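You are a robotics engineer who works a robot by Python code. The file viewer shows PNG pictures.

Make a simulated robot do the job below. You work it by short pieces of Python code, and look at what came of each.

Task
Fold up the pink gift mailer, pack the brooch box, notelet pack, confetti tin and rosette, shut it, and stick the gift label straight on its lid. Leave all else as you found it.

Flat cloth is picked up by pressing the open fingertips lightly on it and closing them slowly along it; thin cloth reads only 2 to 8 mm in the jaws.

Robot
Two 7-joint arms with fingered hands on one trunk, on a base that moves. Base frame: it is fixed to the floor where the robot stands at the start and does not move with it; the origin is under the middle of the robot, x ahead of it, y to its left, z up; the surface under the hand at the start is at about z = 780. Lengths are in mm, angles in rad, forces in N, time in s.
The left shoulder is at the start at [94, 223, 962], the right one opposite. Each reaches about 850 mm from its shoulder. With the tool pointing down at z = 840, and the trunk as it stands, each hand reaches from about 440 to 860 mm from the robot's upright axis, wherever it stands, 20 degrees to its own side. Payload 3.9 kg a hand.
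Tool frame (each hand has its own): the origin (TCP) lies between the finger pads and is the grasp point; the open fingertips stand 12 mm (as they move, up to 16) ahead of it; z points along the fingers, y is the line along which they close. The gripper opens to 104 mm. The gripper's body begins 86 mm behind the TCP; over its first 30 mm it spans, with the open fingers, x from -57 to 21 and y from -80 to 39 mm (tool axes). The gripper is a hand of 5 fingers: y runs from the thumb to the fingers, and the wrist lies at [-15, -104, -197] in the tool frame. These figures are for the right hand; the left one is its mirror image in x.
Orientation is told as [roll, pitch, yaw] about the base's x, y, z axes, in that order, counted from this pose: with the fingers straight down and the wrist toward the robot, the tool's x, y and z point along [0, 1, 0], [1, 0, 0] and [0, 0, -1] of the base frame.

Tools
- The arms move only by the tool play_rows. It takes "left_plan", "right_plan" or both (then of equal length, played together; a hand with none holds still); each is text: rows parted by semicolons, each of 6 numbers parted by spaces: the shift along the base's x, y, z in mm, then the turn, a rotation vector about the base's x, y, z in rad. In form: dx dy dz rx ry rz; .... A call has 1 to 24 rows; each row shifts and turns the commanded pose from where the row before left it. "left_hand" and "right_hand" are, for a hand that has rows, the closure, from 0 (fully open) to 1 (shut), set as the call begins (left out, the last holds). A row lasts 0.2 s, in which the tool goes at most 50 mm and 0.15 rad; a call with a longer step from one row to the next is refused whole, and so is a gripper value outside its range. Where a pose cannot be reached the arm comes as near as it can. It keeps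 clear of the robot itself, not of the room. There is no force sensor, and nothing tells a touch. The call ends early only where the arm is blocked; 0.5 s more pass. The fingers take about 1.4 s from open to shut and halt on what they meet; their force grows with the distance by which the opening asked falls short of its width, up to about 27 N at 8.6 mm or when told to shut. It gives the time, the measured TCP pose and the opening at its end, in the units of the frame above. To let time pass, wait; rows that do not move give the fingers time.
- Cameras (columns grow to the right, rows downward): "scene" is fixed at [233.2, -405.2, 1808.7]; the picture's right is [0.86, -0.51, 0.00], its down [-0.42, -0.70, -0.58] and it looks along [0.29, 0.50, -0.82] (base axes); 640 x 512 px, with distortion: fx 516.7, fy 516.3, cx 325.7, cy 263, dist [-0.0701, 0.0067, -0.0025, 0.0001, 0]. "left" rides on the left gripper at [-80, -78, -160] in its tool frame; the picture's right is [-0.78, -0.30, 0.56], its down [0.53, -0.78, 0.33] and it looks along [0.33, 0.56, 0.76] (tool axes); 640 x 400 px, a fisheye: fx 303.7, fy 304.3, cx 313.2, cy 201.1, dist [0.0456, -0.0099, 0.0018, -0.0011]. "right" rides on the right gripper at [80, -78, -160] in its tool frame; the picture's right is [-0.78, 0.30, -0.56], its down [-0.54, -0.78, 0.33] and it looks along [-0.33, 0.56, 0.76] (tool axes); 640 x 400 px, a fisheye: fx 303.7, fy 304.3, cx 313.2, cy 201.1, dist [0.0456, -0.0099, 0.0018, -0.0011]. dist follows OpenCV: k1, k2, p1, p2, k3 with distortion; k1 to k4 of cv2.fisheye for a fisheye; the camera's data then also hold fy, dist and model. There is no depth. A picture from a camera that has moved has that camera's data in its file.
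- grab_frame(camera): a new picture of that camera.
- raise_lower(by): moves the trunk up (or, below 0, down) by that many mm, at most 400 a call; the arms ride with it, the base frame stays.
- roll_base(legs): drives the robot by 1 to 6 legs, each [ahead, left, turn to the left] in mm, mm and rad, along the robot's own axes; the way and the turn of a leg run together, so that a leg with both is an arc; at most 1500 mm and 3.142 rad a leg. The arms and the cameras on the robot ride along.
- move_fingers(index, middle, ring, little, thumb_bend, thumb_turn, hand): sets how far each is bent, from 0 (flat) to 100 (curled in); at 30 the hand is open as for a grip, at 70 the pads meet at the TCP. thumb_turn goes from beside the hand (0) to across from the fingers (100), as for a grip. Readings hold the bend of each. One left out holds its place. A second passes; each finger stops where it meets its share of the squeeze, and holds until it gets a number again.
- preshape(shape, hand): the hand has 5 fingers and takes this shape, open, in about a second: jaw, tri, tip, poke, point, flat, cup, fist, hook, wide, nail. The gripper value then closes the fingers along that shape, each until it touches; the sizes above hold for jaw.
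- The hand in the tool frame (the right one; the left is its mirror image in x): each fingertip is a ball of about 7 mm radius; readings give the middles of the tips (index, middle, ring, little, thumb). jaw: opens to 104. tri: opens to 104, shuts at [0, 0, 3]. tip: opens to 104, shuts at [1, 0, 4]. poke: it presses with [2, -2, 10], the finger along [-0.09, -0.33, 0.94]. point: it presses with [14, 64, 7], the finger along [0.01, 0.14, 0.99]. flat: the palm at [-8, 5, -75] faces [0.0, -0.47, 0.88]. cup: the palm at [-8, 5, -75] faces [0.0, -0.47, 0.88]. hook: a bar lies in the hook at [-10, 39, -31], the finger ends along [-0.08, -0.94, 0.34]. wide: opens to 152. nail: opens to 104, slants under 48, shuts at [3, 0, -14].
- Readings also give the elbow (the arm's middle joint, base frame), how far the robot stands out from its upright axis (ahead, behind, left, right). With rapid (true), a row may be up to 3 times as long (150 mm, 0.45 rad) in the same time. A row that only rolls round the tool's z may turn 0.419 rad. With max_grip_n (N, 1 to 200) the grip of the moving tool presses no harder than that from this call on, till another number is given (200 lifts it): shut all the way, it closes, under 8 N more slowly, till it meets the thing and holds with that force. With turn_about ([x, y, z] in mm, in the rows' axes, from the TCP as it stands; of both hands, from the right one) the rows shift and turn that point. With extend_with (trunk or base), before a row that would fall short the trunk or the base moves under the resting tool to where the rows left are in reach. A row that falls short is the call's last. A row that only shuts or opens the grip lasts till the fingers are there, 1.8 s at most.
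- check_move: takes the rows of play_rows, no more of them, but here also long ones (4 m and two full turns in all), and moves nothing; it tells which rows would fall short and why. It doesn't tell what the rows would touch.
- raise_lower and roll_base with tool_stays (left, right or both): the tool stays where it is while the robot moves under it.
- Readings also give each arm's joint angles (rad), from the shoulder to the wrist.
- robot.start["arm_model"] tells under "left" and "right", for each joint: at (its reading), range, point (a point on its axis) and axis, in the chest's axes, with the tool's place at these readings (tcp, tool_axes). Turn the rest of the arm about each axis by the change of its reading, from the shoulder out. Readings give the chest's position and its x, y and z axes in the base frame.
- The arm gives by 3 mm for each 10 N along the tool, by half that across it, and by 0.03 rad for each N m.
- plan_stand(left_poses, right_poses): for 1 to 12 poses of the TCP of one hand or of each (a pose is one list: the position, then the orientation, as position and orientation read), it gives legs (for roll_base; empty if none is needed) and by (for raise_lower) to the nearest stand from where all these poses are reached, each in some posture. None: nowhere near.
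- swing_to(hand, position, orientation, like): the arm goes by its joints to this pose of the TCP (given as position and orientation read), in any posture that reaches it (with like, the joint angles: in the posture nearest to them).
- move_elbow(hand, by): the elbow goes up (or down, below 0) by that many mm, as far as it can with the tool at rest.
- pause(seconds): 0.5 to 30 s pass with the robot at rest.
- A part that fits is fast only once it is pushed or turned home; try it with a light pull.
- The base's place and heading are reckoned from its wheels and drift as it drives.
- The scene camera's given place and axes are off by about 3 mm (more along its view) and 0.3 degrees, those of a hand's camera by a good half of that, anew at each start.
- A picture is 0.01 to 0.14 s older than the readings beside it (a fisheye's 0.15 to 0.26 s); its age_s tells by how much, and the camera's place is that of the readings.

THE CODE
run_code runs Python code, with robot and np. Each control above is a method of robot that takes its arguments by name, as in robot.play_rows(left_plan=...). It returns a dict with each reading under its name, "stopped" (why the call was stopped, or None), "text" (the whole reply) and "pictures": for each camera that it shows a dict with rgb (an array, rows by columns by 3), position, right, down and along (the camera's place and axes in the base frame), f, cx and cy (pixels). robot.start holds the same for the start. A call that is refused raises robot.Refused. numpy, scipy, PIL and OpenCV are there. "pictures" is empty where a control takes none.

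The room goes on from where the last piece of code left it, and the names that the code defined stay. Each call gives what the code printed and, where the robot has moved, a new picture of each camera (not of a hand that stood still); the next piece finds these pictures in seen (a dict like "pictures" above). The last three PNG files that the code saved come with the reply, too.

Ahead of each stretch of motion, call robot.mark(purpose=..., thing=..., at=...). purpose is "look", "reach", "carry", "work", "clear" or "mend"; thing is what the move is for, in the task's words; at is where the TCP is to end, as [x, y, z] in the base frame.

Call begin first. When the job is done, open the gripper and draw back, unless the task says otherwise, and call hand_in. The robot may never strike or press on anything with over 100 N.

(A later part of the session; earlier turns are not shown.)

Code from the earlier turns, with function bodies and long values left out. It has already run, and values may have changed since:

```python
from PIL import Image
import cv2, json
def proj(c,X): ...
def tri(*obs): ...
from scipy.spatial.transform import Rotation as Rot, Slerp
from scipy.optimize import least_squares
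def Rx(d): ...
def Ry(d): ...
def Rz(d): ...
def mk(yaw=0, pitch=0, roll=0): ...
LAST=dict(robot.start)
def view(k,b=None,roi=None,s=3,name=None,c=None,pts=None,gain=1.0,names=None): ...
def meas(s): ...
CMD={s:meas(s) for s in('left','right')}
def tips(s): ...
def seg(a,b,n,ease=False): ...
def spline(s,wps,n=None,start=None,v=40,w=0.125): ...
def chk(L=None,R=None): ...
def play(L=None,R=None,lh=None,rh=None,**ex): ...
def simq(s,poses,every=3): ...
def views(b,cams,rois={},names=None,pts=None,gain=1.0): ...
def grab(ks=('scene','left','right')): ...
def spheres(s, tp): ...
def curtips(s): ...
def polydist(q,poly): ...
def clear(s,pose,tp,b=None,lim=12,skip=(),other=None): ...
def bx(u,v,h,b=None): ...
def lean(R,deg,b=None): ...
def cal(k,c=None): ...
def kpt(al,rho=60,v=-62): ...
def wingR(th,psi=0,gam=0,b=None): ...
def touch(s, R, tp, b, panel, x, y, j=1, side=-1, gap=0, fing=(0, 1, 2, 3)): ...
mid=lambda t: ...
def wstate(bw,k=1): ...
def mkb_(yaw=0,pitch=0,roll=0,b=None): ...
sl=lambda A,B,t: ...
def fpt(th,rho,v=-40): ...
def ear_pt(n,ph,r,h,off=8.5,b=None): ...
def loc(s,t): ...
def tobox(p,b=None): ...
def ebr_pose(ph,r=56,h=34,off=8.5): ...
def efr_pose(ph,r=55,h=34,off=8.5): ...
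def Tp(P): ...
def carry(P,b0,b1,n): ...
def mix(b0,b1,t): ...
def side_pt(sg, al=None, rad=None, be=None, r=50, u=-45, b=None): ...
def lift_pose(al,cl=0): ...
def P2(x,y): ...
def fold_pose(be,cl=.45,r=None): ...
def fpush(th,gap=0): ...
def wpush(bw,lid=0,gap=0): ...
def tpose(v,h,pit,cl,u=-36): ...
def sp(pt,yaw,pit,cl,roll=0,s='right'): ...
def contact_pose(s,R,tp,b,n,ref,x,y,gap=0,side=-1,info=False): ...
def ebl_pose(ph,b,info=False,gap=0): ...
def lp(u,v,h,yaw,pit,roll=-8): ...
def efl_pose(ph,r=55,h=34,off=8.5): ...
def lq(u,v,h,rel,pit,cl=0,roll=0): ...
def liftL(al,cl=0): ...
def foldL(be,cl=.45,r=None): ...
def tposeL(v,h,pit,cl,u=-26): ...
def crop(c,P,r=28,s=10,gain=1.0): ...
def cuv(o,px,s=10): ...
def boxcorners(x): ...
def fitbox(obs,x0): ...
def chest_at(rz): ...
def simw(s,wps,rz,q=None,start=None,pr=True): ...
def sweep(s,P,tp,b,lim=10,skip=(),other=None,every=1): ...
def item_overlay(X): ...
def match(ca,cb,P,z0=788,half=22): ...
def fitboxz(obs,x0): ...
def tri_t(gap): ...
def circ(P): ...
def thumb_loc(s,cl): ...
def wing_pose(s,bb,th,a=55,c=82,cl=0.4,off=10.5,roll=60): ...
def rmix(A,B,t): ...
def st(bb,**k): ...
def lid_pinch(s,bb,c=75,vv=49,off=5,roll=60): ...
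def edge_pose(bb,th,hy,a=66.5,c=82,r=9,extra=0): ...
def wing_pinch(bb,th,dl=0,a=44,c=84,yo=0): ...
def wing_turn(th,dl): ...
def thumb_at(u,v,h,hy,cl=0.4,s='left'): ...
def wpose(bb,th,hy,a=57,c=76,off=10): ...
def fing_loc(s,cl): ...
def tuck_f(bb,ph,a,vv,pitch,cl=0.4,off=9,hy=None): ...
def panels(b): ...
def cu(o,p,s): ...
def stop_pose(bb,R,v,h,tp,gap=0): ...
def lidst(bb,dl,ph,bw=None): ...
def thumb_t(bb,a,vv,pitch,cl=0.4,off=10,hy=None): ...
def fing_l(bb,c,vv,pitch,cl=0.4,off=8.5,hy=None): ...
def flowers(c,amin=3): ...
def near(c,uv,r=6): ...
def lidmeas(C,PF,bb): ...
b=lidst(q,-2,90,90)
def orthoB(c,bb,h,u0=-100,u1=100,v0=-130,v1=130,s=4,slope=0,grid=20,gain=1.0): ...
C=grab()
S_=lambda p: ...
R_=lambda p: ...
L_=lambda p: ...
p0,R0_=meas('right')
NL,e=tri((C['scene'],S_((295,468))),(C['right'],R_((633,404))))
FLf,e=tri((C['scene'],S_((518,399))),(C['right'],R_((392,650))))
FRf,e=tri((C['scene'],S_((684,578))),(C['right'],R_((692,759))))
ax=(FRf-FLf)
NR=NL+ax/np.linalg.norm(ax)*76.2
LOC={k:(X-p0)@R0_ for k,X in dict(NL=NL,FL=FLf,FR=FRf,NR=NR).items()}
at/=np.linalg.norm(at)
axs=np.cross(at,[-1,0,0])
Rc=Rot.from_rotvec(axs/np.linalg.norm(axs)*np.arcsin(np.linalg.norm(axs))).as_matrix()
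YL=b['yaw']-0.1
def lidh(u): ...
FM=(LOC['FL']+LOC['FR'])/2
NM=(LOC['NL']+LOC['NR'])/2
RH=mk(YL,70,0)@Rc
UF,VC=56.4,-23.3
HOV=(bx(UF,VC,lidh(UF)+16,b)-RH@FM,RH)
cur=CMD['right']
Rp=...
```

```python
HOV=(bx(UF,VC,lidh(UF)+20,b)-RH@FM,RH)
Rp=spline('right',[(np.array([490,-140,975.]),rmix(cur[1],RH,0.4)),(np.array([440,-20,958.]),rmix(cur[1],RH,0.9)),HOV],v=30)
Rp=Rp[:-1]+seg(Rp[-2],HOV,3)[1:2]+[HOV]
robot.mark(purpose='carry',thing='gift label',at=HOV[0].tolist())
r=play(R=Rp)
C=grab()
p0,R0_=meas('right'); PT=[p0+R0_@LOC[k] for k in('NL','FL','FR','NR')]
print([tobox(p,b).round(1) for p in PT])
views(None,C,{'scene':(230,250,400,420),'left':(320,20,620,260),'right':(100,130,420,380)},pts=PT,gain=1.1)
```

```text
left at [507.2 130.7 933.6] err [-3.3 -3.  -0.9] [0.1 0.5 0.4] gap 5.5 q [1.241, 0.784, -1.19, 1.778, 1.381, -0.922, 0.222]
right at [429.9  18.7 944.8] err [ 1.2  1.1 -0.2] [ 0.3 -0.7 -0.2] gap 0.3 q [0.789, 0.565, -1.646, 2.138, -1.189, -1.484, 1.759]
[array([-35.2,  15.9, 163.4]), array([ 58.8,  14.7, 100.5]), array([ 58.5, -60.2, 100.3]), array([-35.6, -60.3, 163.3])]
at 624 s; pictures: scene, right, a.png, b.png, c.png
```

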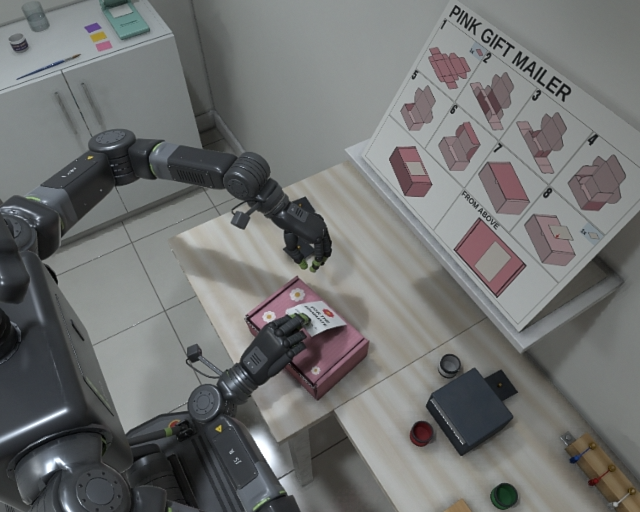

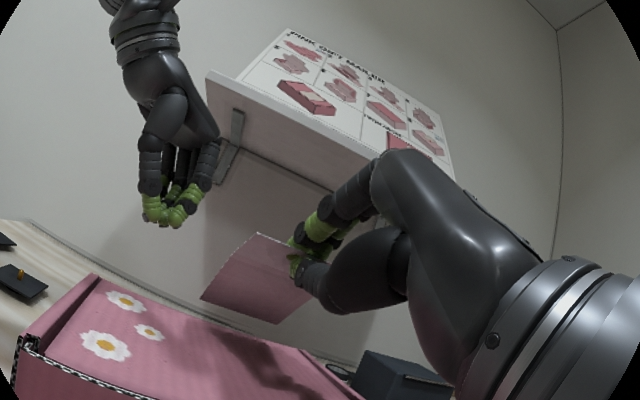

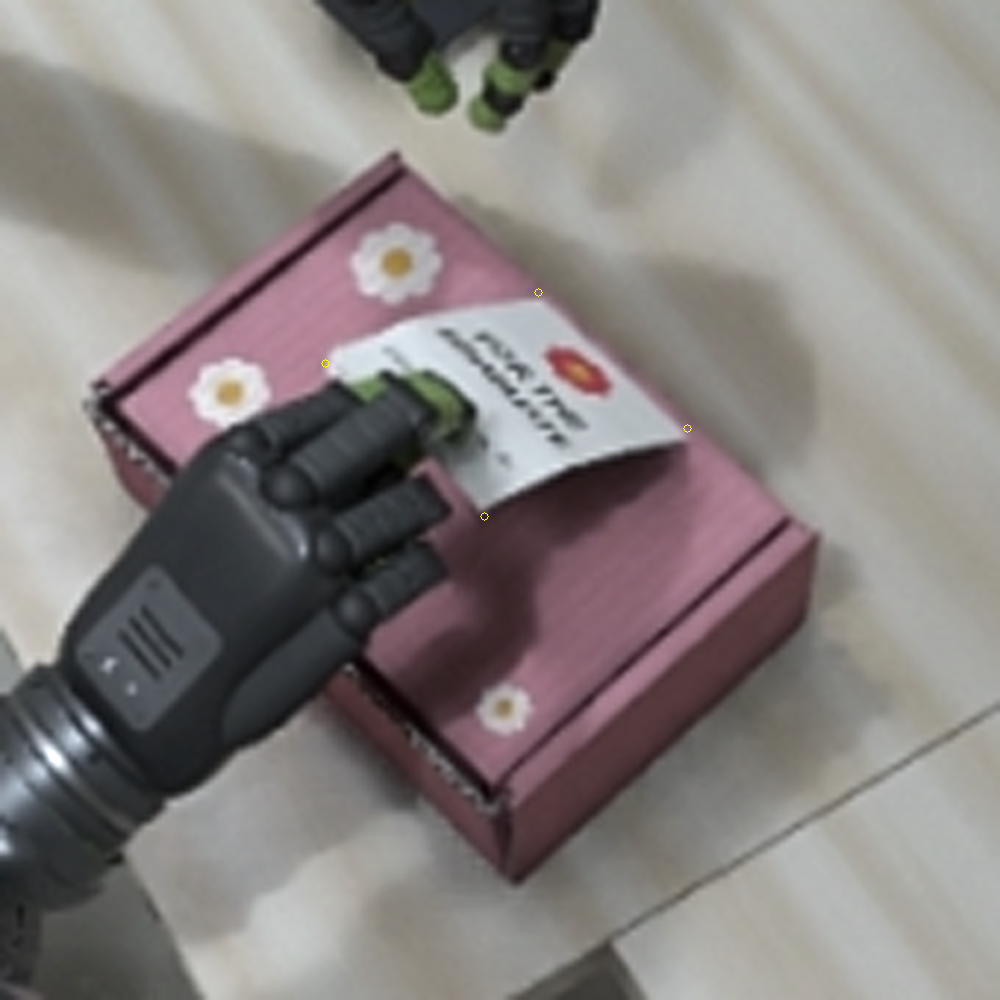

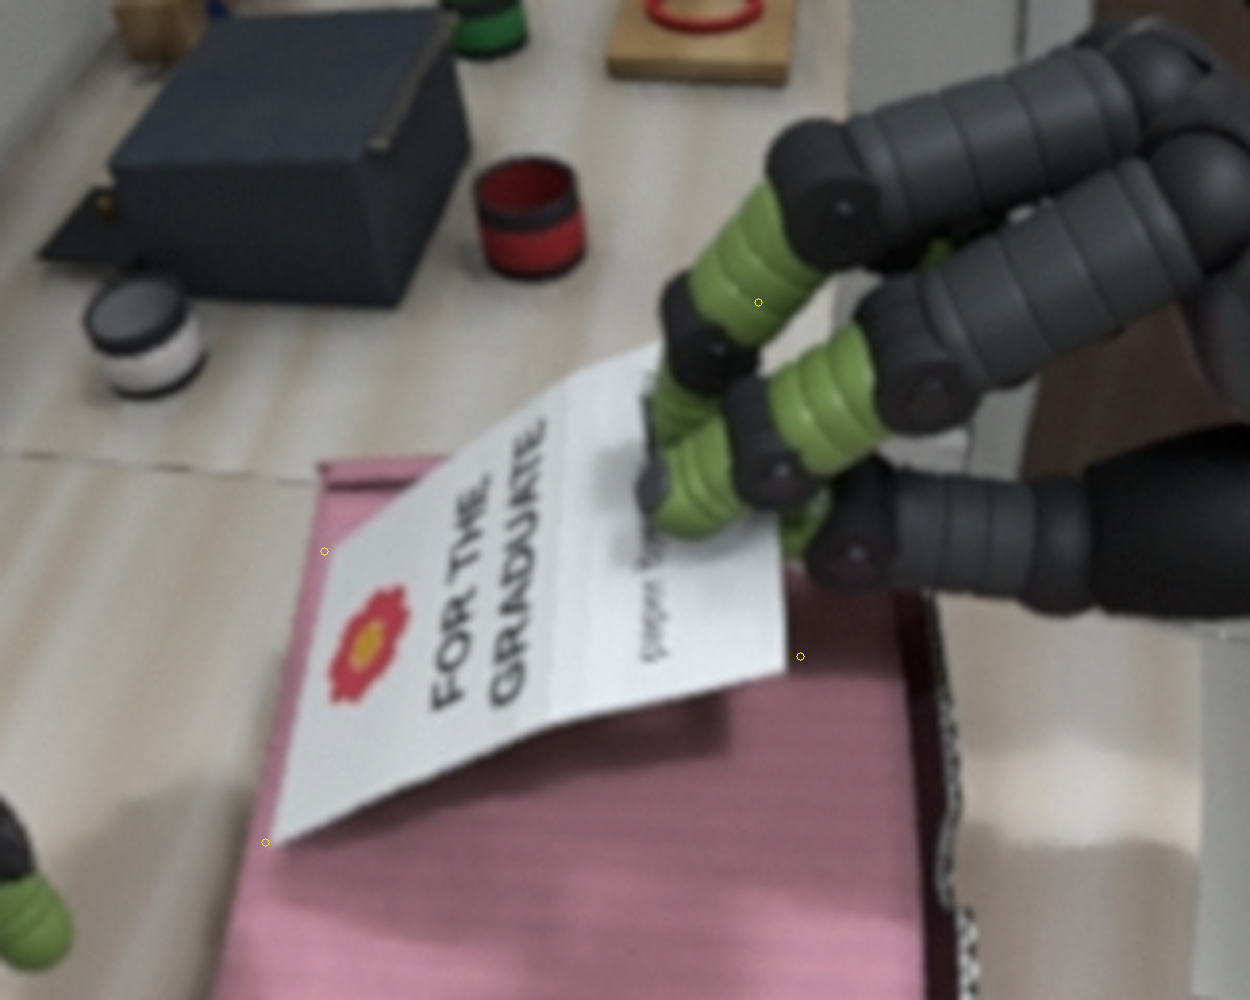

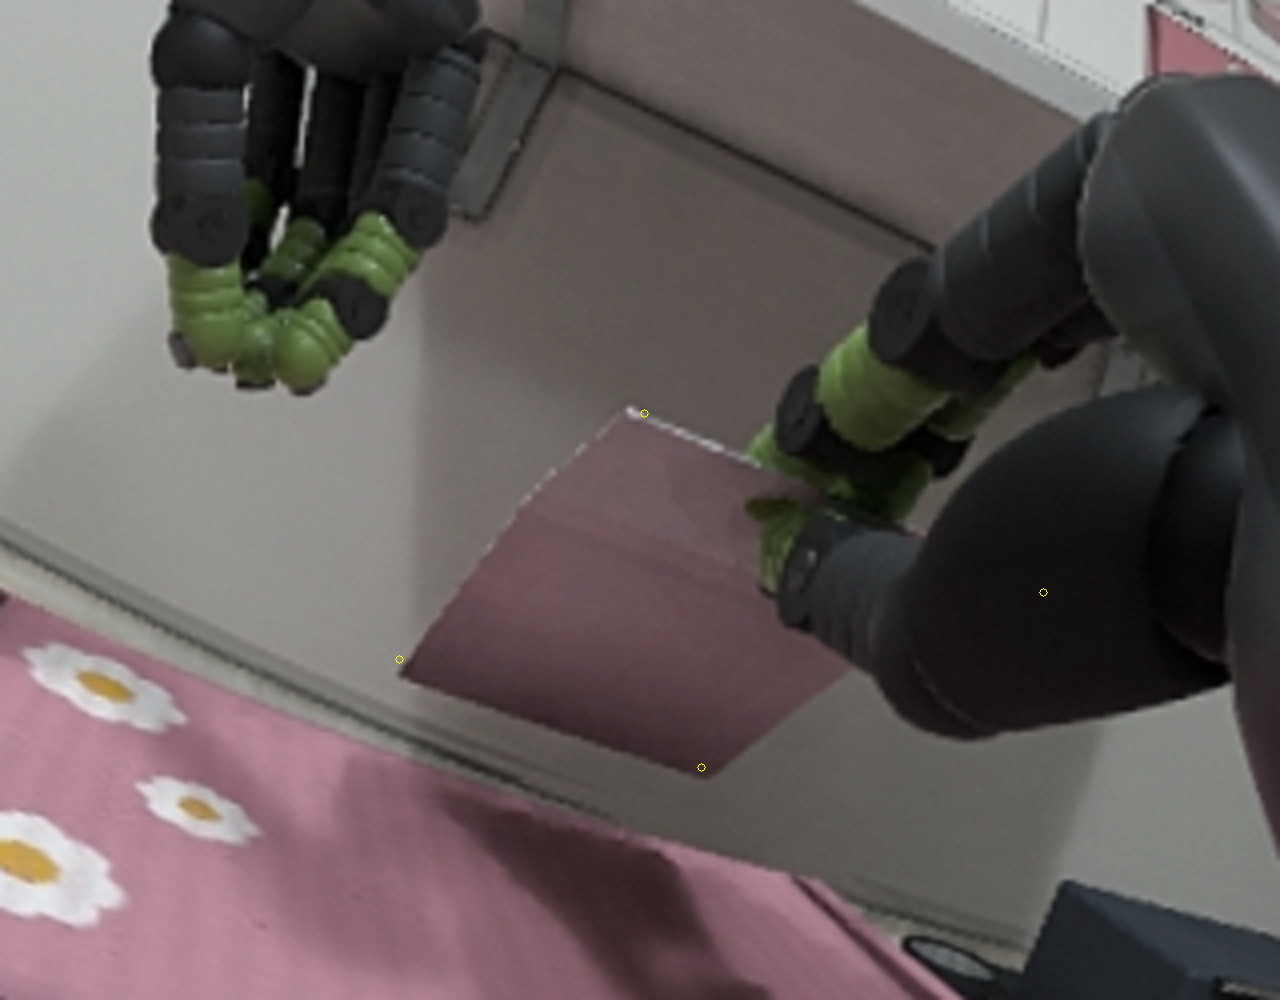

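```python
S_=lambda p:cu((230,250),p,1000/170); R_=lambda p:cu((100,130),p,4); L_=lambda p:cu((320,20),p,1000/240)
obs={'NL':[('scene',S_((322,352))),('left',L_((787,672))),('right',R_((628,406)))],
'FL':[('scene',S_((540,296))),('left',L_((270,849))),('right',R_((400,678)))],
'FR':[('scene',S_((690,441))),('left',L_((330,558))),('right',R_((708,781)))],
'KL':[('scene',S_((420,313))),('left',L_((545,728))),('right',R_((520,505)))],
'KR':[('scene',S_((572,466))),('left',L_((567,378)))]}
W={}
for k,o in obs.items():
    X,e=tri(*[(C[c],uv) for c,uv in o]); W[k]=X; s=k+' '+str(tobox(X,b).round(1))+str(e)
    if len(o)==3:
        for pr in((0,1),(1,2)):
            Y,e=tri(*[(C[o[i][0]],o[i][1]) for i in pr]); s+='  '+str(tobox(Y,b).round(1))
    print(s)
print(np.linalg.norm(W['KL']-W['NL']),np.linalg.norm(W['KL']-W['FL']))
for k,(l,r_) in {'A':((400,298),(125,301)),'B':((453,278),(149,332)),'C':((500,313),(105,345))}.items():
    pl=near(C['left'],np.array(l)); pr=near(C['right'],np.array(r_))
    if pl is not None and pr is not None: X,e=tri((C['left'],pl),(C['right'],pr)); print(k,tobox(X,b).round(1),e)
```

```text
NL [-33.3  18.7 163.7][0.7, 0.2, 0.7]  [-33.2  19.2 164.2]  [-33.3  18.2 163.3]
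FL [59.1 13.9 97. ][0.9, 0.5, 1.0]  [59.1 14.4 97.4]  [58.9 13.4 96.5]
FR [ 57.7 -62.5  96.8][0.8, 1.2, 1.1]  [ 58.2 -62.5  94.9]  [ 57.7 -61.9  97.3]
KL [  4.4  16.6 144.3][2.3, 2.3, 1.2]  [  4.   16.4 146.5]  [  2.4  16.7 143.8]
KR [  1.4 -60.8 147.3][1.2, 1.2]
42.50639871033664 72.3633480496251
A [39.1 69.6 77.3] [0.1, 0.1]
B [ 0.1 48.3 75.9] [0.1, 0.1]
C [-38.8  71.8  74.4] [0.1, 0.1]
at 624 s; pictures: none, as the robot has not moved
```

```python
obs['NR']=[('scene',S_((479,513)))]
def labpts(x):
    R=Rz(b['yaw']+x[3])@Rx(x[4]); o=bx(x[0],x[1],x[2],b); w=x[9]/2; P={}
    for n,(a,d) in dict(N=(0,0),K=(x[5],x[6]),F=(x[7],x[8])).items():
        P[n+'L']=o+R@[a,w,-d]; P[n+'R']=o+R@[a,-w,-d]
    return P
def rs(x,use):
    P=labpts(x); o=[]
    for k,ol in obs.items():
        for c,uv in ol:
            if c in use: o.append((proj(C[c],P[k])-uv)*(0.3 if k[0]=='K' else 1))
    o.append([(x[9]-76.2)*0.5]); return np.concatenate(o)
for use in (('scene','left','right'),('left','right'),('scene','left'),('scene','right')):
    s=least_squares(rs,[-34,-20,163,0,0,36,19,92,66,76.2],args=(use,)); print(use,s.x.round(1),np.abs(s.fun).max().round(2))
    if len(use)==3: XL=s.x
print(tobox(meas('right')[0],b))
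```

```text
('scene', 'left', 'right') [-34.5 -19.8 164.   -1.9  -1.1  36.2  18.7  92.9  67.2  75.9] 1.41
('left', 'right') [-34.4 -19.5 164.2  -1.8  -1.4  35.8  18.8  92.8  67.3  75.3] 1.27
('scene', 'left') [-34.4 -20.  163.3  -1.7  -0.9  35.9  16.3  93.1  67.3  76.1] 0.76
('scene', 'right') [-34.9 -20.  164.2  -2.2  -1.   40.5  20.3  93.3  66.9  76.2] 0.58
[-24.907 -21.32  162.3  ]
at 624 s; pictures: none, as the robot has not moved
```

```python
p0,R0_=meas('right'); P=labpts(XL)
NMl=((P['NL']+P['NR'])/2-p0)@R0_; FMl=((P['FL']+P['FR'])/2-p0)@R0_
Rcur=Rz(b['yaw']+XL[3])@Rx(XL[4]); Rdes=Rz(YL)
dR=Rdes@Rcur.T
RH2=dR@R0_                       # wanted measured orientation
Rbias=CMD['right'][1]@R0_.T; pbias=CMD['right'][0]-p0
def lab_pose(u,h,v=VC,dp=0):
    R=Rz(YL)@Ry(-dp)@Rz(-YL)@RH2
    return (bx(u,v,h,b)-R@NMl+pbias*0.7, Rbias@R)
hz=lidh(UF)+0.3
d=(RH2@(FMl-NMl))@Rz(YL); print(d)
Rp=[lab_pose(UF-d[0],hz-d[2]+g) for g in (11,5,0)]
Rp+=[lab_pose(UF-np.sqrt(114.4**2-h*h),hz+h) for h in (61,54,47,41)]
for p,R in Rp: print(tobox(p,b).round(1))
print(clear('right',Rp[-1],curtips('right'),b,lim=30))
robot.mark(purpose='carry',thing='gift label',at=Rp[-1][0].tolist())
r=play(R=Rp)
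C=grab()
PT=[bx(u,VC+s*38.1,lidh(u),b) for u in (UF,UF-114.3) for s in (1,-1)]
views(None,C,{'scene':(230,250,400,420),'left':(320,60,620,300),'right':(100,130,420,380)},pts=PT,gain=1.1)
```

```text
[ 92.936  -0.    -67.164]
[-27.9 -25.  156.4]
[-27.9 -25.  150.4]
[-27.9 -25.  145.4]
[-31.7 -25.  139.2]
[-35.8 -25.  132.2]
[-39.2 -25.  125.2]
[-41.7 -25.  119.2]
fw:t 19; lid:t 22,tT 27; tuck:t 23
left at [507.1 130.6 933.7] err [-3.4 -3.1 -0.8] [0.1 0.5 0.4] gap 5.5 q [1.241, 0.784, -1.189, 1.778, 1.382, -0.923, 0.223]
right at [415.1  10.  902.1] err [ 0.7 -1.3  0.4] [ 0.2 -0.6  0.1] gap 0.3 q [0.728, 0.597, -1.709, 2.065, -1.295, -1.477, 1.899]
at 626 s; pictures: scene, right, a.png, b.png, c.png
```

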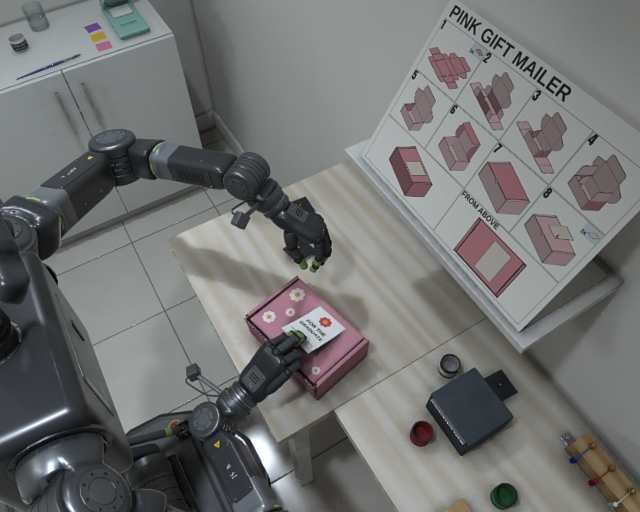

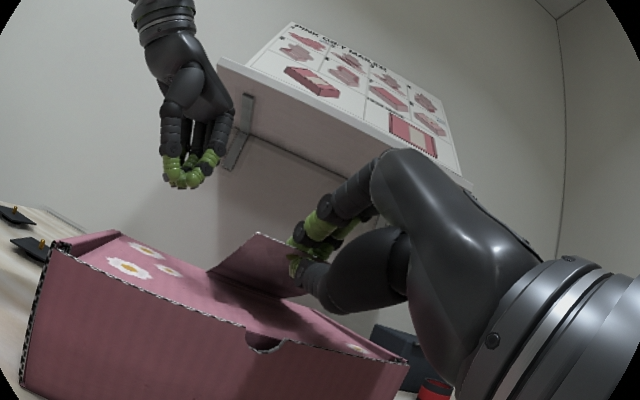

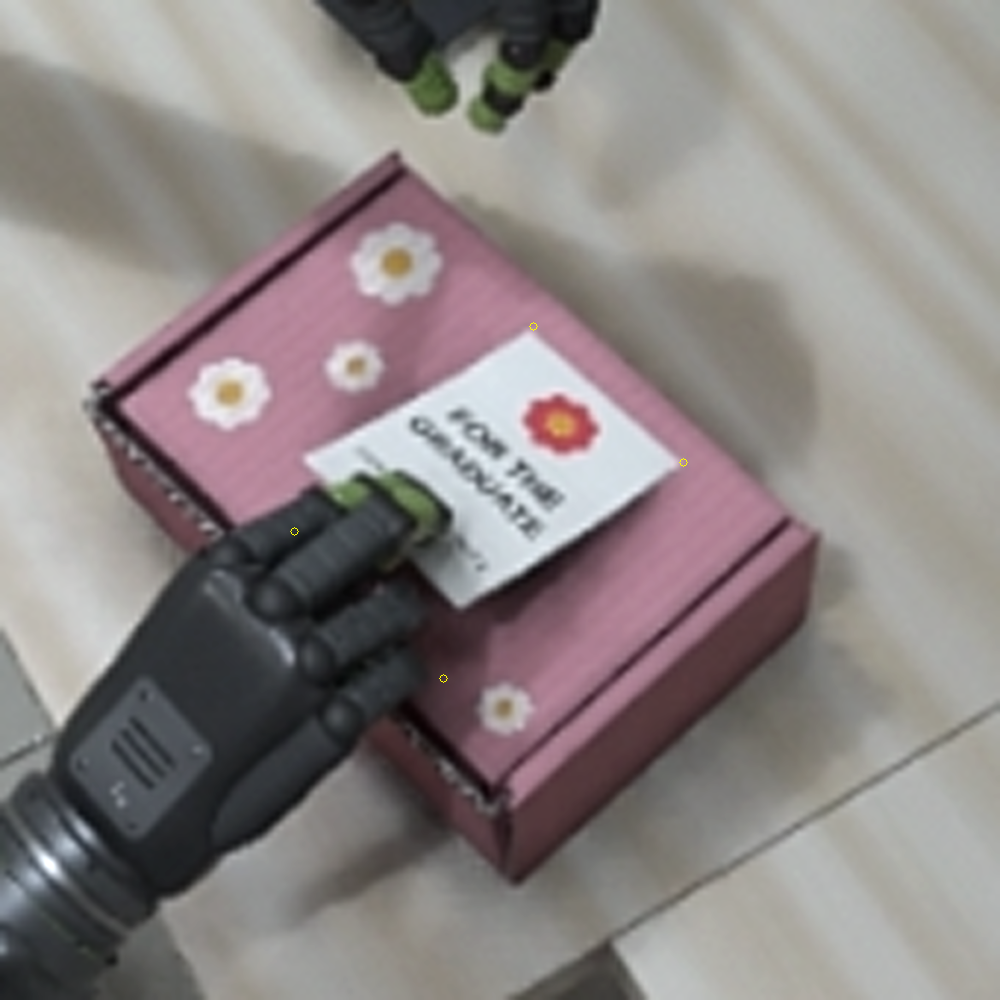

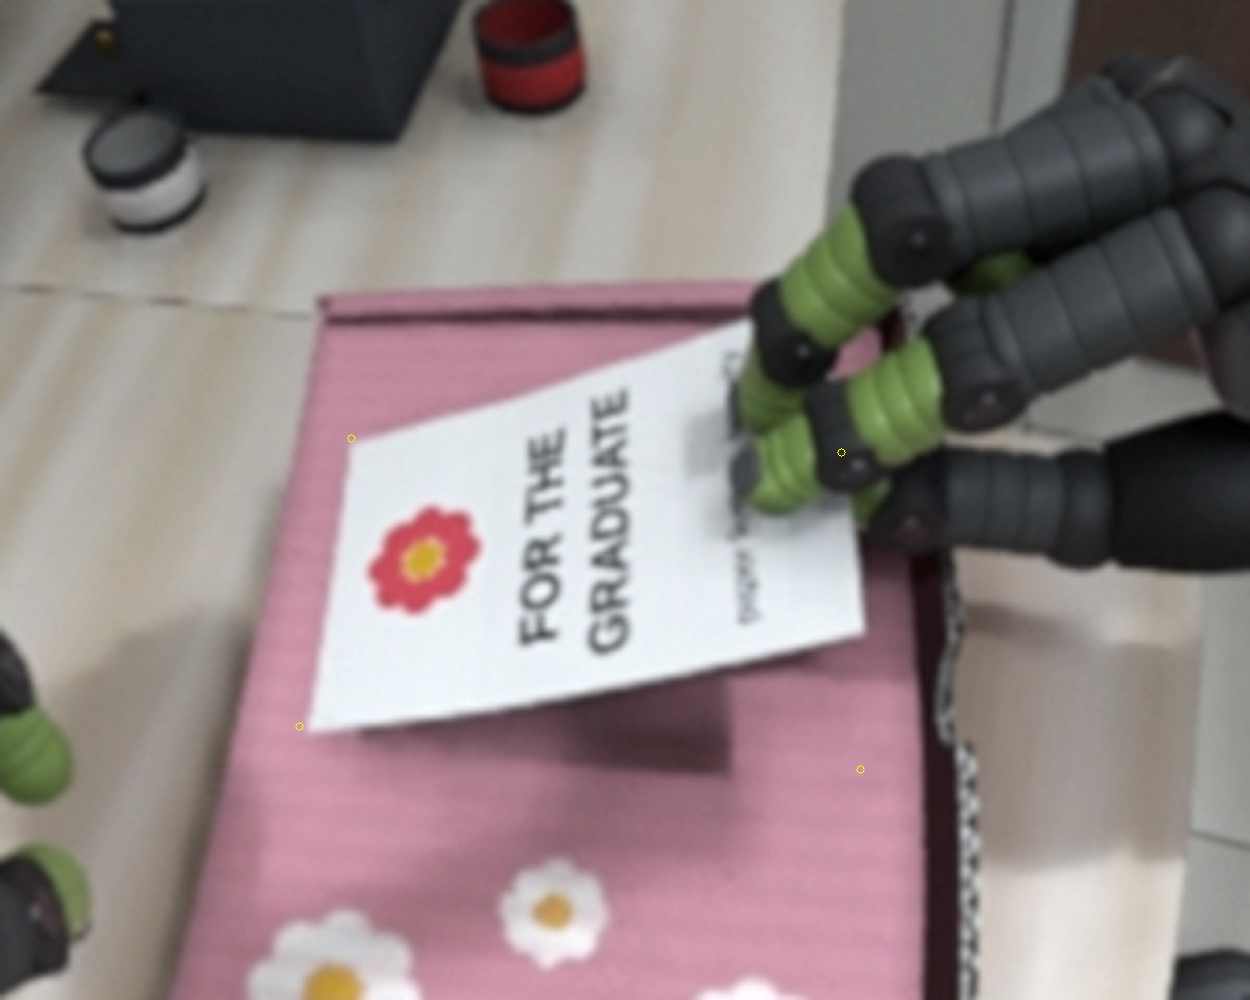

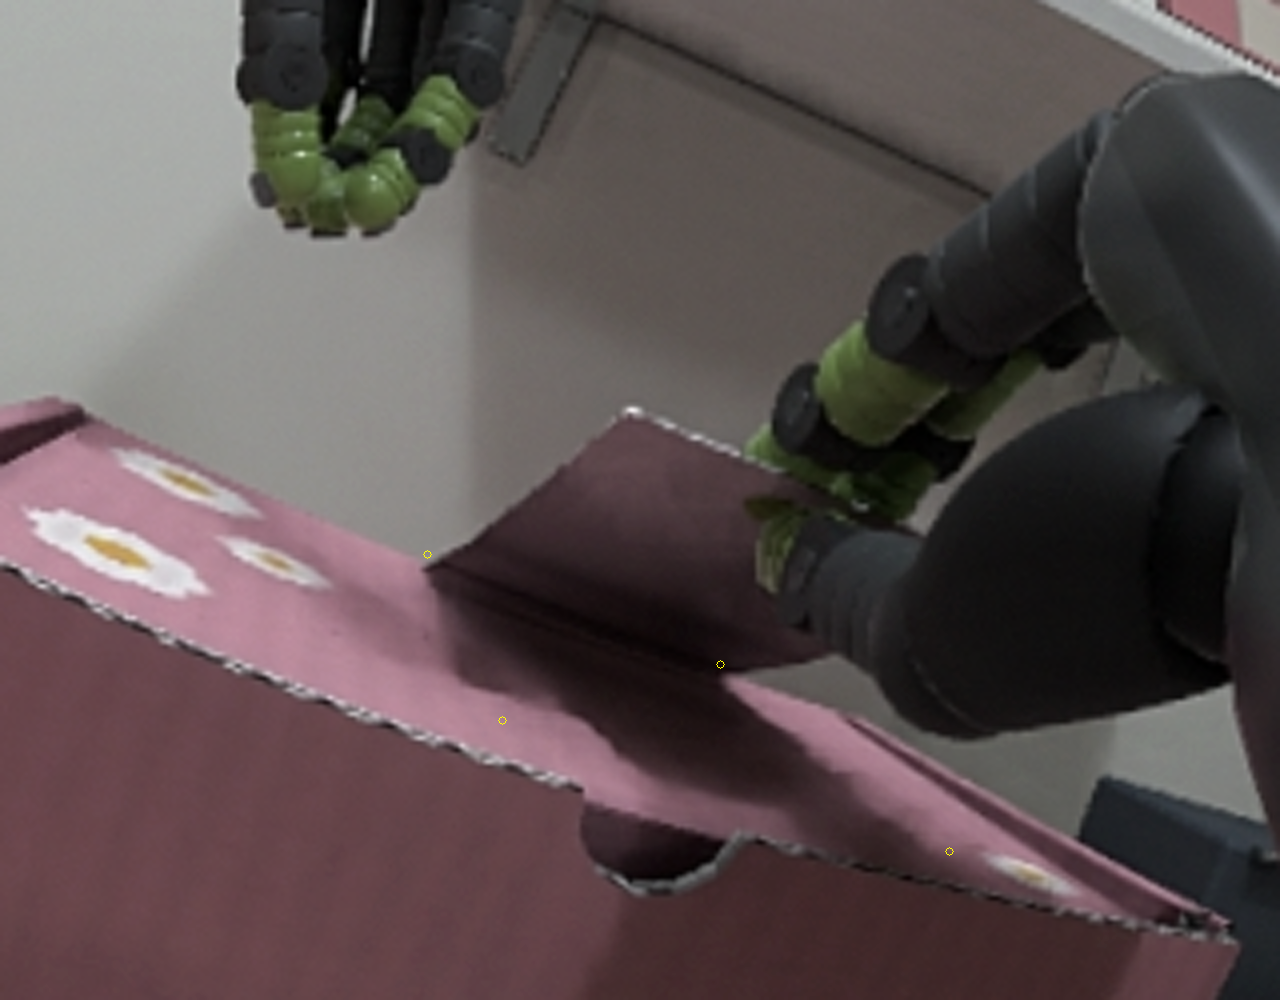

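```python
def edge_fit(o,s,u1,v1,ur,vr,fn,along='v'):
    # steepest change of fn across the edge; returns line fit
    F=cv2.GaussianBlur(fn(o.astype(np.float32)),(0,0),s*0.5); pts=[]
    r0,r1=int((u1-ur[1])*s),int((u1-ur[0])*s); c0,c1=int((v1-vr[1])*s),int((v1-vr[0])*s)
    A=F[r0:r1,c0:c1]; A=A if along=='v' else A.T
    G=np.abs(np.diff(A,axis=0))
    for j in range(0,A.shape[1],2):
        i=np.argmax(G[:,j]); lo,hi=max(0,i-4),min(len(G),i+5); w=G[lo:hi,j]; k=(w*np.arange(lo,hi)).sum()/w.sum()+0.5
        pts.append((v1-(c0+j)/s,u1-(r0+k)/s) if along=='v' else (u1-(r0+j)/s,v1-(c0+k)/s))
    pts=np.array(pts); m=np.polyfit(pts[:,0],pts[:,1],1); e=pts[:,1]-np.polyval(m,pts[:,0]); ok=np.abs(e)<max(0.5,2*np.median(np.abs(e))); m=np.polyfit(pts[ok,0],pts[ok,1],1)
    ang=-np.degrees(np.arctan(m[0])) if along=='v' else np.degrees(np.arctan(m[0]))
    return round(float(np.polyval(m,pts[:,0].mean())),1),round(float(ang),2)
green=lambda a:a[...,1]; pinkf=lambda a:a[...,0]-a[...,1]
for k,n in(('left','a.png'),('scene','b.png')):
    o=orthoB(C[k],b,76.3,slope=0.04,grid=0)
    print(k,'label far',edge_fit(o,4,100,130,(48,62),(-57,10),green),'lid back',edge_fit(o,4,100,130,(63,76),(-85,85),pinkf))
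    Image.fromarray(orthoB(C[k],b,76.3,slope=0.04,gain=1.1)).save(n)
S_=lambda p:cu((230,250),p,1000/170); R_=lambda p:cu((100,130),p,4); L_=lambda p:cu((320,60),p,1000/240)
for k,o in {'NL':[('scene',S_((303,460))),('left',L_((865,635))),('right',R_((628,407)))],'FL':[('scene',S_((531,330))),('left',L_((310,733))),('right',R_((422,570)))],'FR':[('scene',S_((684,462))),('left',L_((352,443))),('right',R_((718,675)))]}.items():
    X,e=tri(*[(C[c],uv) for c,uv in o]); print(k,tobox(X,b).round(1),e)
```

```text
left label far (55.6, 1.3) lid back (70.2, -0.05)
scene label far (55.4, 1.03) lid back (70.0, 0.04)
NL [-51.1  12.9 121.1] [0.2, 0.1, 0.2]
FL [55.2 14.9 76.3] [0.9, 0.6, 0.4]
FR [ 56.8 -61.6  77.3] [0.9, 0.3, 0.7]
at 626 s; pictures: a.png, b.png
```

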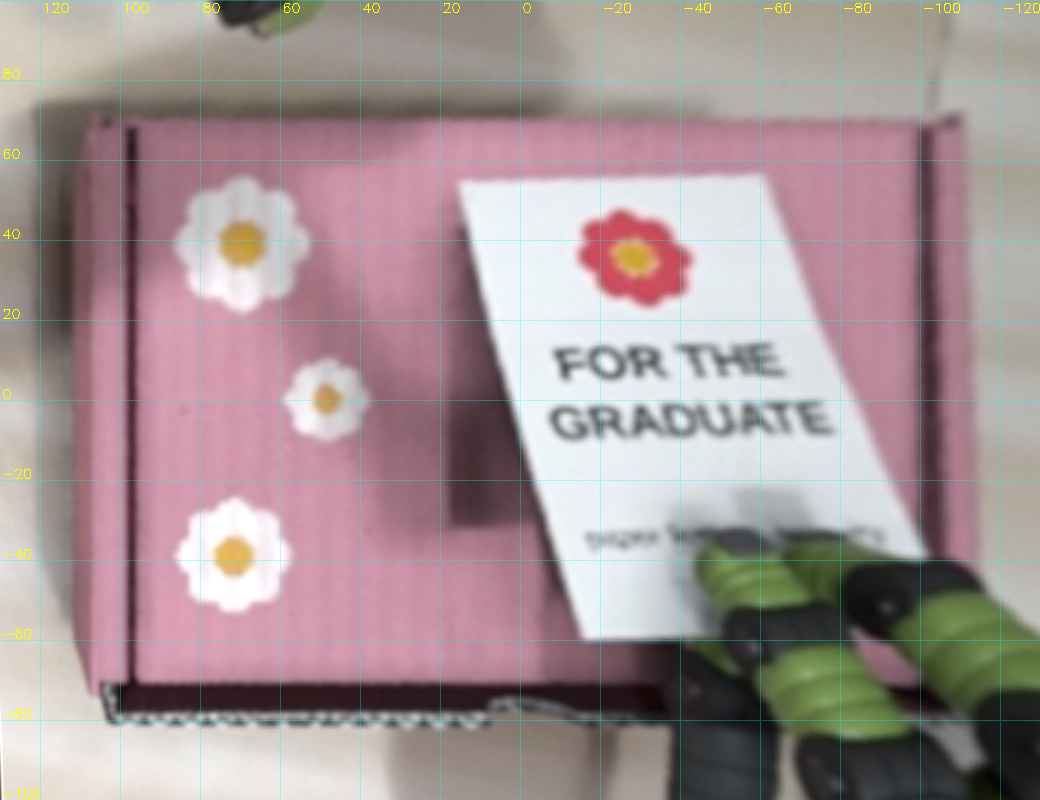

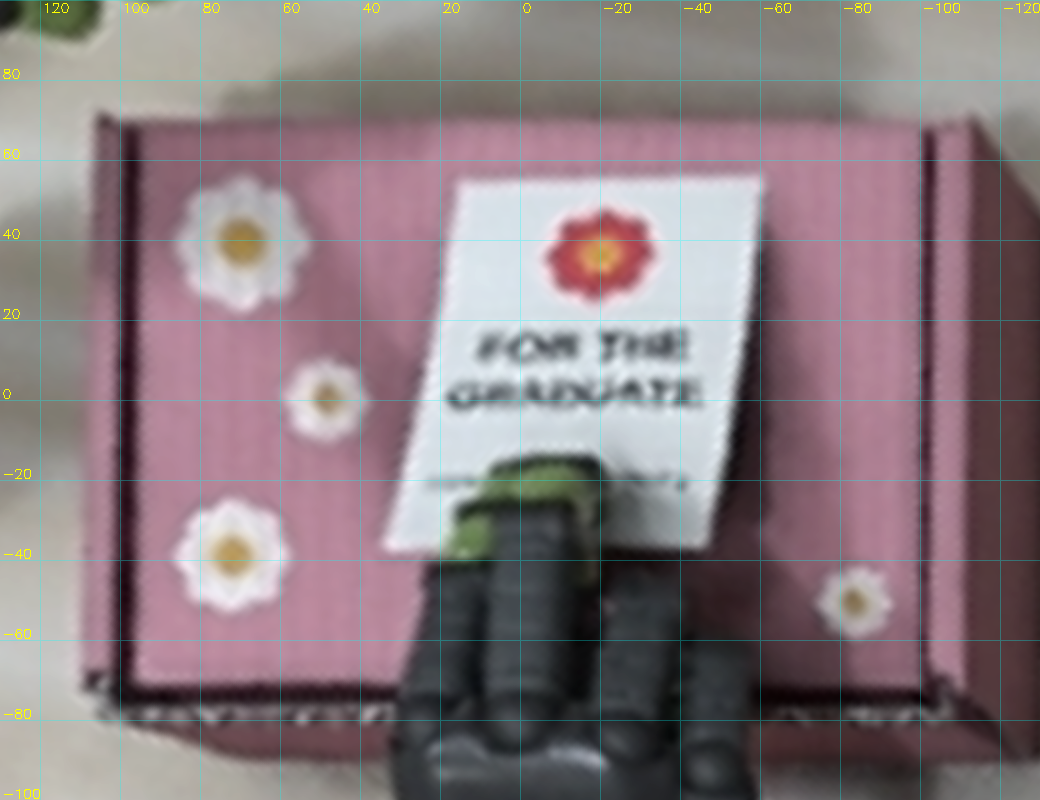

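```python
def lidh(u): return 76.2+0.038*u
cur=CMD['right']; piv=bx(55.8,-23.3,78,b); Rr_=Rz(-1.2); Rb=Rz(b['yaw'])
RE=(piv+Rr_@(cur[0]-piv)+Rb@[-2.8,0,-9.5],Rr_@cur[1])
print(clear('right',RE,curtips('right'),b,lim=30))
tl=np.array(LAST['left_fingertips'])
for yw,pt,rl in [(-58,0,10),(-58,-5,10),(-70,-4,10),(-70,0,8)]:
    R=mk(b['yaw']+yw,pt,rl); T_=(tl-tl[0])@R.T@Rb
    P=(bx(45,VC,lidh(45)+8,b)-R@tl[0],R)
    print((yw,pt,rl),T_.round(1).tolist(),clear('left',P,curtips('left'),None,lim=40,other=(RE,curtips('right'))))
    simw('left',[P,(bx(-49,VC,84,b)-R@tl[0],R)],170)
```

```text
fw:t 9; lid:t 13,tT 18,iT 27,mT 28; tuck:t 15,tT 29
(-58, 0, 10) [[0.0, 0.0, 0.0], [14.3, 8.7, 2.2], [29.3, 15.8, 8.3], [39.6, 21.3, 23.5], [-5.5, 19.7, 2.2]] 
[495.  43. 873.] [ 1.29  0.44 -1.43  1.79  0.8  -1.16  0.57] err 0.0 elb [ 313.  390. 1057.] sw 425
[404.  21. 871.] [ 1.24  0.42 -1.47  2.07  0.65 -1.36  0.81] err 0.0 elb [ 310.  383. 1041.] sw 357
(-58, -5, 10) [[0.0, 0.0, 0.0], [14.3, 8.8, 2.2], [29.5, 15.7, 8.1], [40.4, 20.2, 23.1], [-5.6, 19.4, 3.9]] 
[496.  43. 874.] [ 1.34  0.39 -1.45  1.73  0.88 -1.22  0.54] err 0.0 elb [ 322.  376. 1068.] sw 440
[404.  21. 872.] [ 1.3   0.37 -1.49  2.01  0.76 -1.4   0.8 ] err 0.0 elb [ 320.  369. 1055.] sw 372
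(-70, -4, 10) [[0.0, 0.0, 0.0], [15.8, 5.6, 2.2], [32.1, 9.3, 8.2], [43.6, 11.7, 23.2], [-1.4, 20.2, 3.6]] 
[498.  43. 874.] [ 1.33  0.43 -1.43  1.71  0.99 -1.11  0.27] err 0.0 elb [ 317.  388. 1066.] sw 444
[406.  21. 872.] [ 1.28  0.43 -1.47  2.01  0.83 -1.26  0.56] err 0.0 elb [ 313.  387. 1053.] sw 372
(-70, 0, 8) [[0.0, 0.0, 0.0], [15.9, 5.6, 1.7], [32.2, 9.5, 7.1], [43.9, 12.9, 21.9], [-1.2, 20.4, 2.0]] 
[498.  43. 873.] [ 1.29  0.48 -1.4   1.73  0.99 -1.03  0.26] err 0.0 elb [ 308.  401. 1058.] sw 438
[406.  22. 871.] [ 1.24  0.48 -1.44  2.04  0.8  -1.18  0.54] err 0.0 elb [ 302.  402. 1043.] sw 365
at 626 s; pictures: none, as the robot has not moved
```

```python
RD=mk(b['yaw']-62,-3,9)
def dab(u,g,v=VC): return (bx(u,v,lidh(u)+8+g,b)-RD@tl[0],RD)
Lp=spline('left',[(dab(52,42,10)[0],rmix(CMD['left'][1],RD,0.7)),dab(46,14)],v=25)
Rp=seg(CMD['right'],RE,3)
sweep('left',Lp,curtips('left'),b,lim=20,other=([RE],curtips('right')))
robot.mark(purpose='reach',thing='gift label',at=Lp[-1][0].tolist())
r=play(L=Lp,R=Rp)
print(tobox(tips('left'),b).round(1))
C=grab()
for k,n in(('left','a.png'),('scene','b.png')):
    o=orthoB(C[k],b,76.3,slope=0.04,grid=0)
    print(k,'label far',edge_fit(o,4,100,130,(48,62),(-57,10),green),'lid back',edge_fit(o,4,100,130,(63,76),(-85,85),pinkf))
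    Image.fromarray(orthoB(C[k],b,76.3,slope=0.04,gain=1.1)).save(n)
view('right',None,(100,130,420,380),4,'c.png',c=C['right'],gain=1.3)
```

```text
left 4 [497.  43. 888.] bw:mT 18; lid:iT 13,mT 14,tT 15,i 17
left at [495.6  39.3 887.8] err [-1.7 -4.   0.2] [0.  0.3 0.3] gap 5.5 q [1.349, 0.422, -1.422, 1.754, 0.929, -1.183, 0.471]
right at [411.9  13.2 891.2] err [ 0.7  0.6 -1. ] [ 0.2 -0.5  0.3] gap 0.3 q [0.703, 0.574, -1.709, 2.033, -1.311, -1.496, 1.899]
[[ 43.5 -26.8 100.1]
 [ 58.3 -19.  102. ]
 [ 74.  -12.9 107.6]
 [ 85.2  -8.6 122.5]
 [ 39.2  -6.9 103.3]]
left label far (51.8, 5.66) lid back (67.8, 0.06)
scene label far (55.1, 1.43) lid back (68.2, -0.35)
at 628 s; pictures: scene, right, left, a.png, b.png, c.png
```

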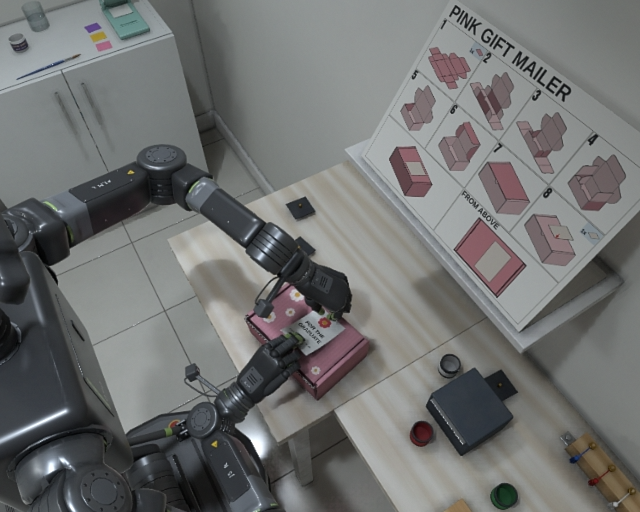

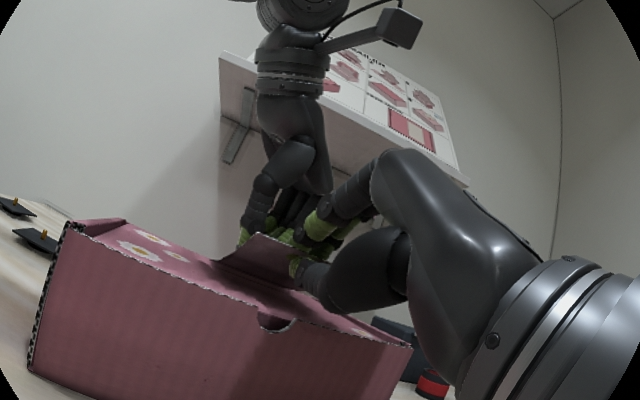

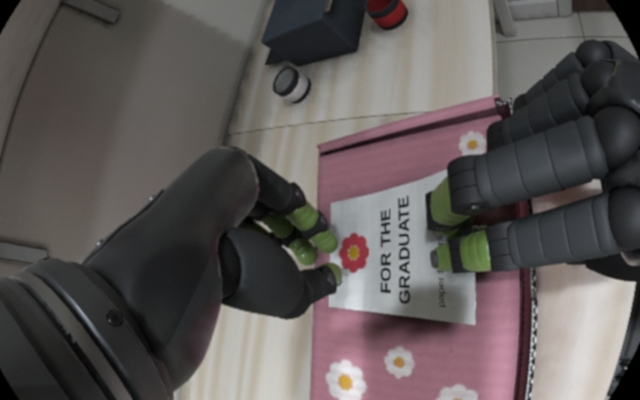

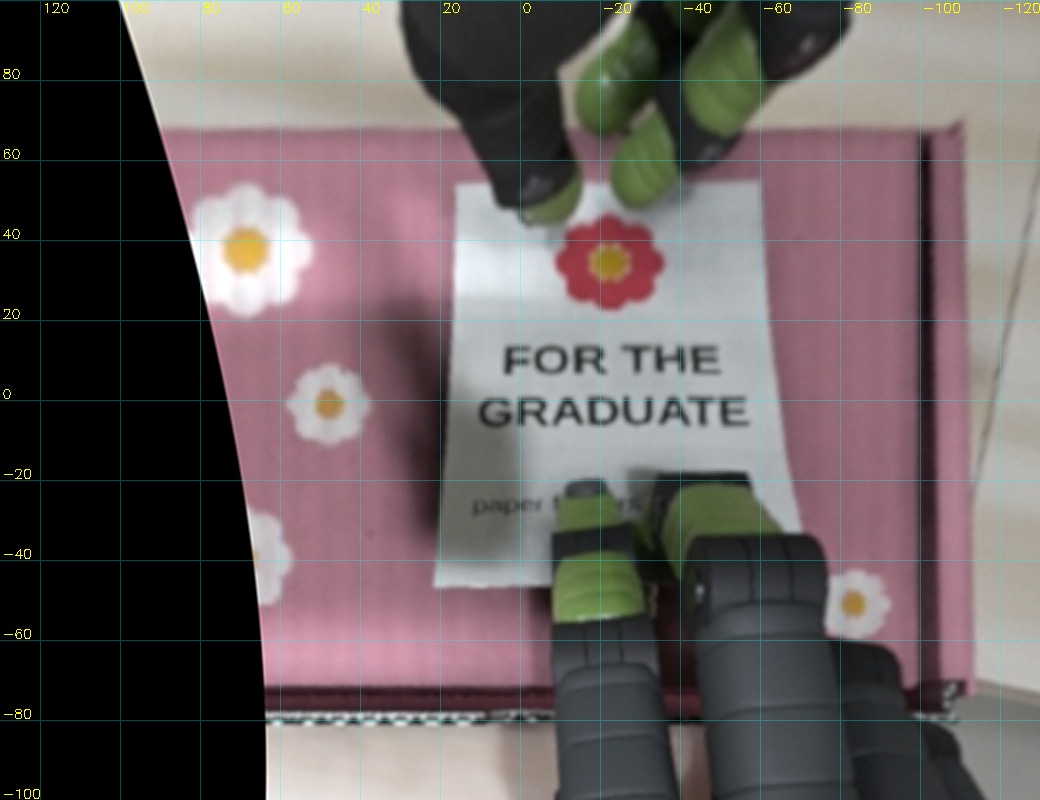

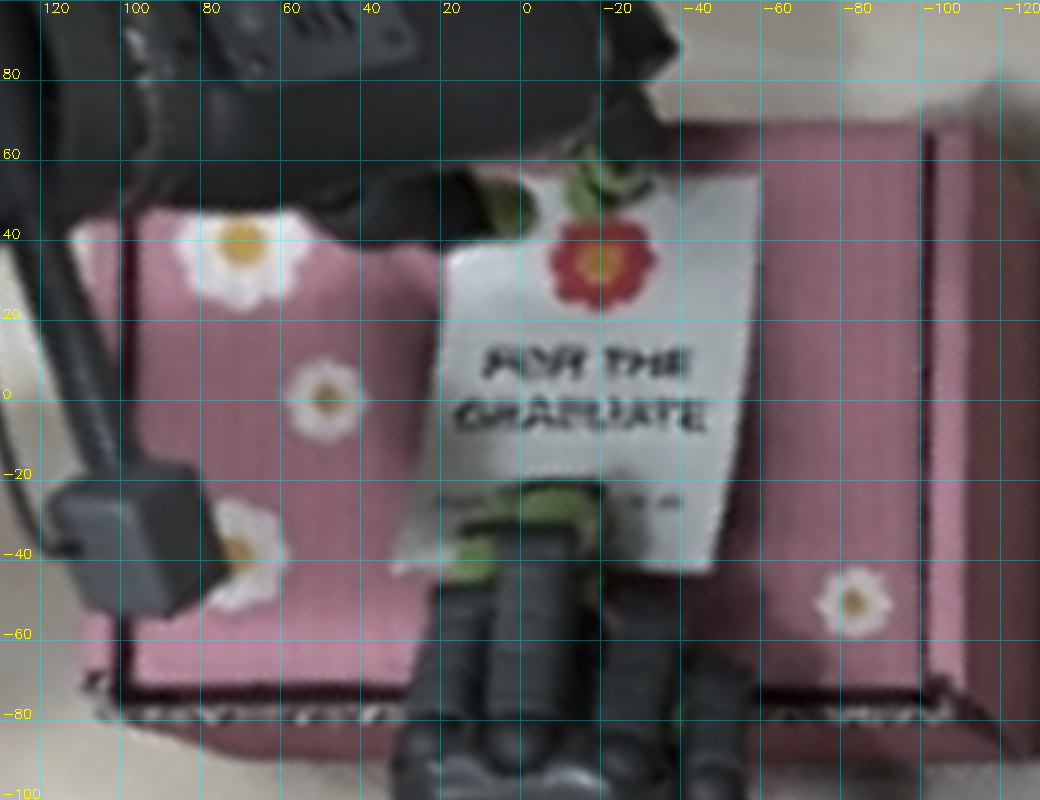

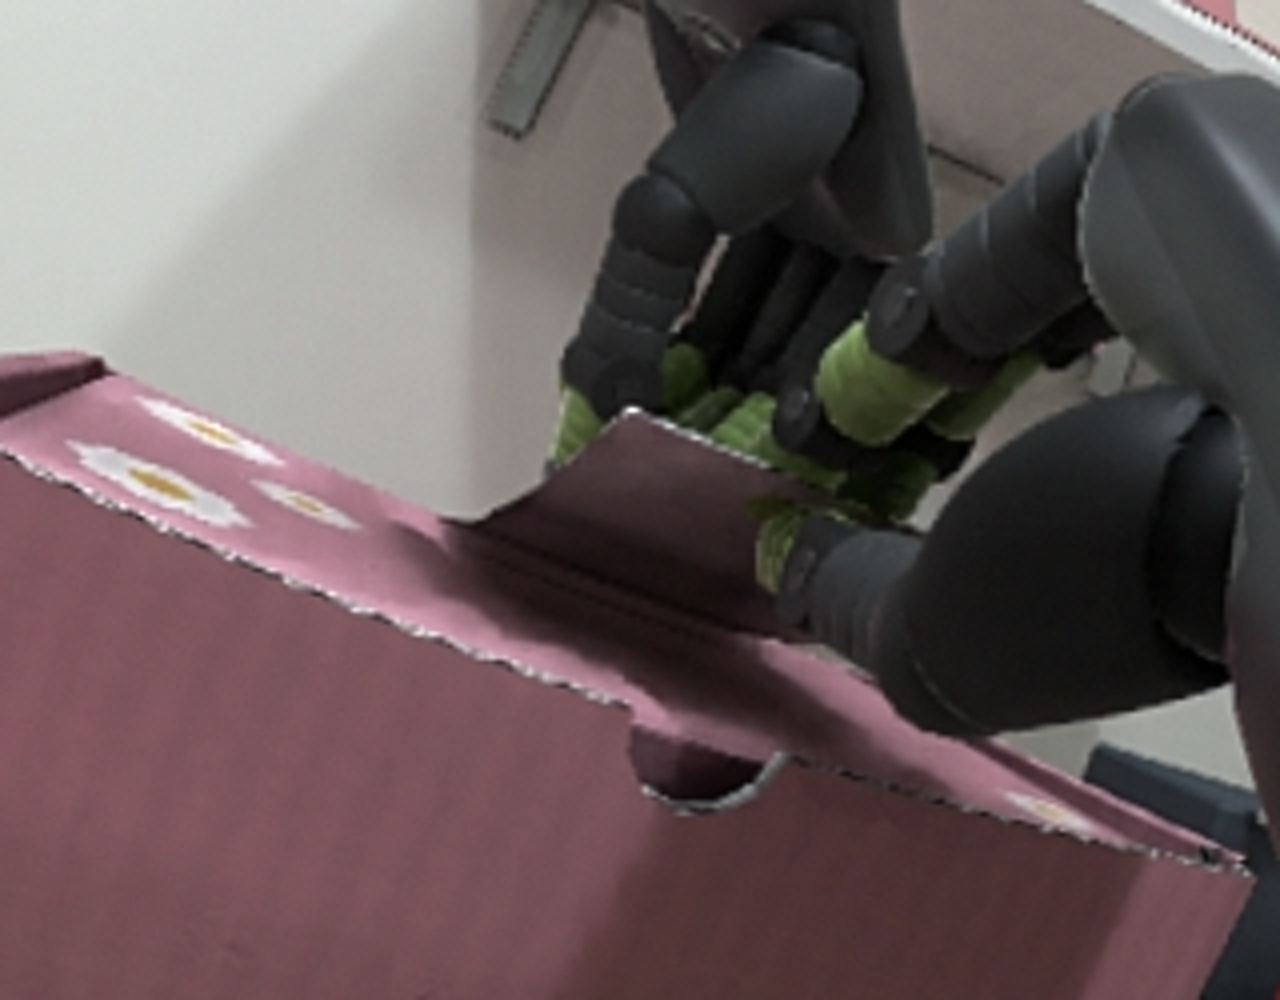

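```python
Lp=[dab(46.5,g,VC+2) for g in (7,2,-1,-3)]
robot.mark(purpose='work',thing='gift label',at=Lp[-1][0].tolist())
r=play(L=Lp)
print(tobox(tips('left'),b).round(1),LAST['left_fingertips'])
C=grab()
Image.fromarray(orthoB(C['left'],b,76.3,slope=0.04,gain=1.1)).save('a.png')
view('right',None,(100,130,420,380),4,'c.png',c=C['right'],gain=1.3)
```

```text
left at [497.2  41.9 874.5] err [-0.1 -3.4  3.9] [-0.2 -0.   0.1] gap 5.5 q [1.321, 0.428, -1.429, 1.744, 0.902, -1.152, 0.466]
right at [411.8  13.4 890.9] err [ 0.6  0.8 -1.3] [ 0.2 -0.5  0.3] gap 0.3 q [0.703, 0.572, -1.709, 2.032, -1.311, -1.496, 1.899]
[[ 45.1 -23.   88.2]
 [ 60.5 -16.8  88.8]
 [ 76.1 -10.8  94.5]
 [ 87.3  -6.4 109.3]
 [ 41.4  -4.7  90. ]] [[-5.4, 7.5, 2.6], [11.0, 9.4, 4.5], [28.3, 11.3, 1.4], [42.4, 12.1, -11.5], [0.2, -10.4, 2.6]]
at 629 s; pictures: scene, left, a.png, c.png
```

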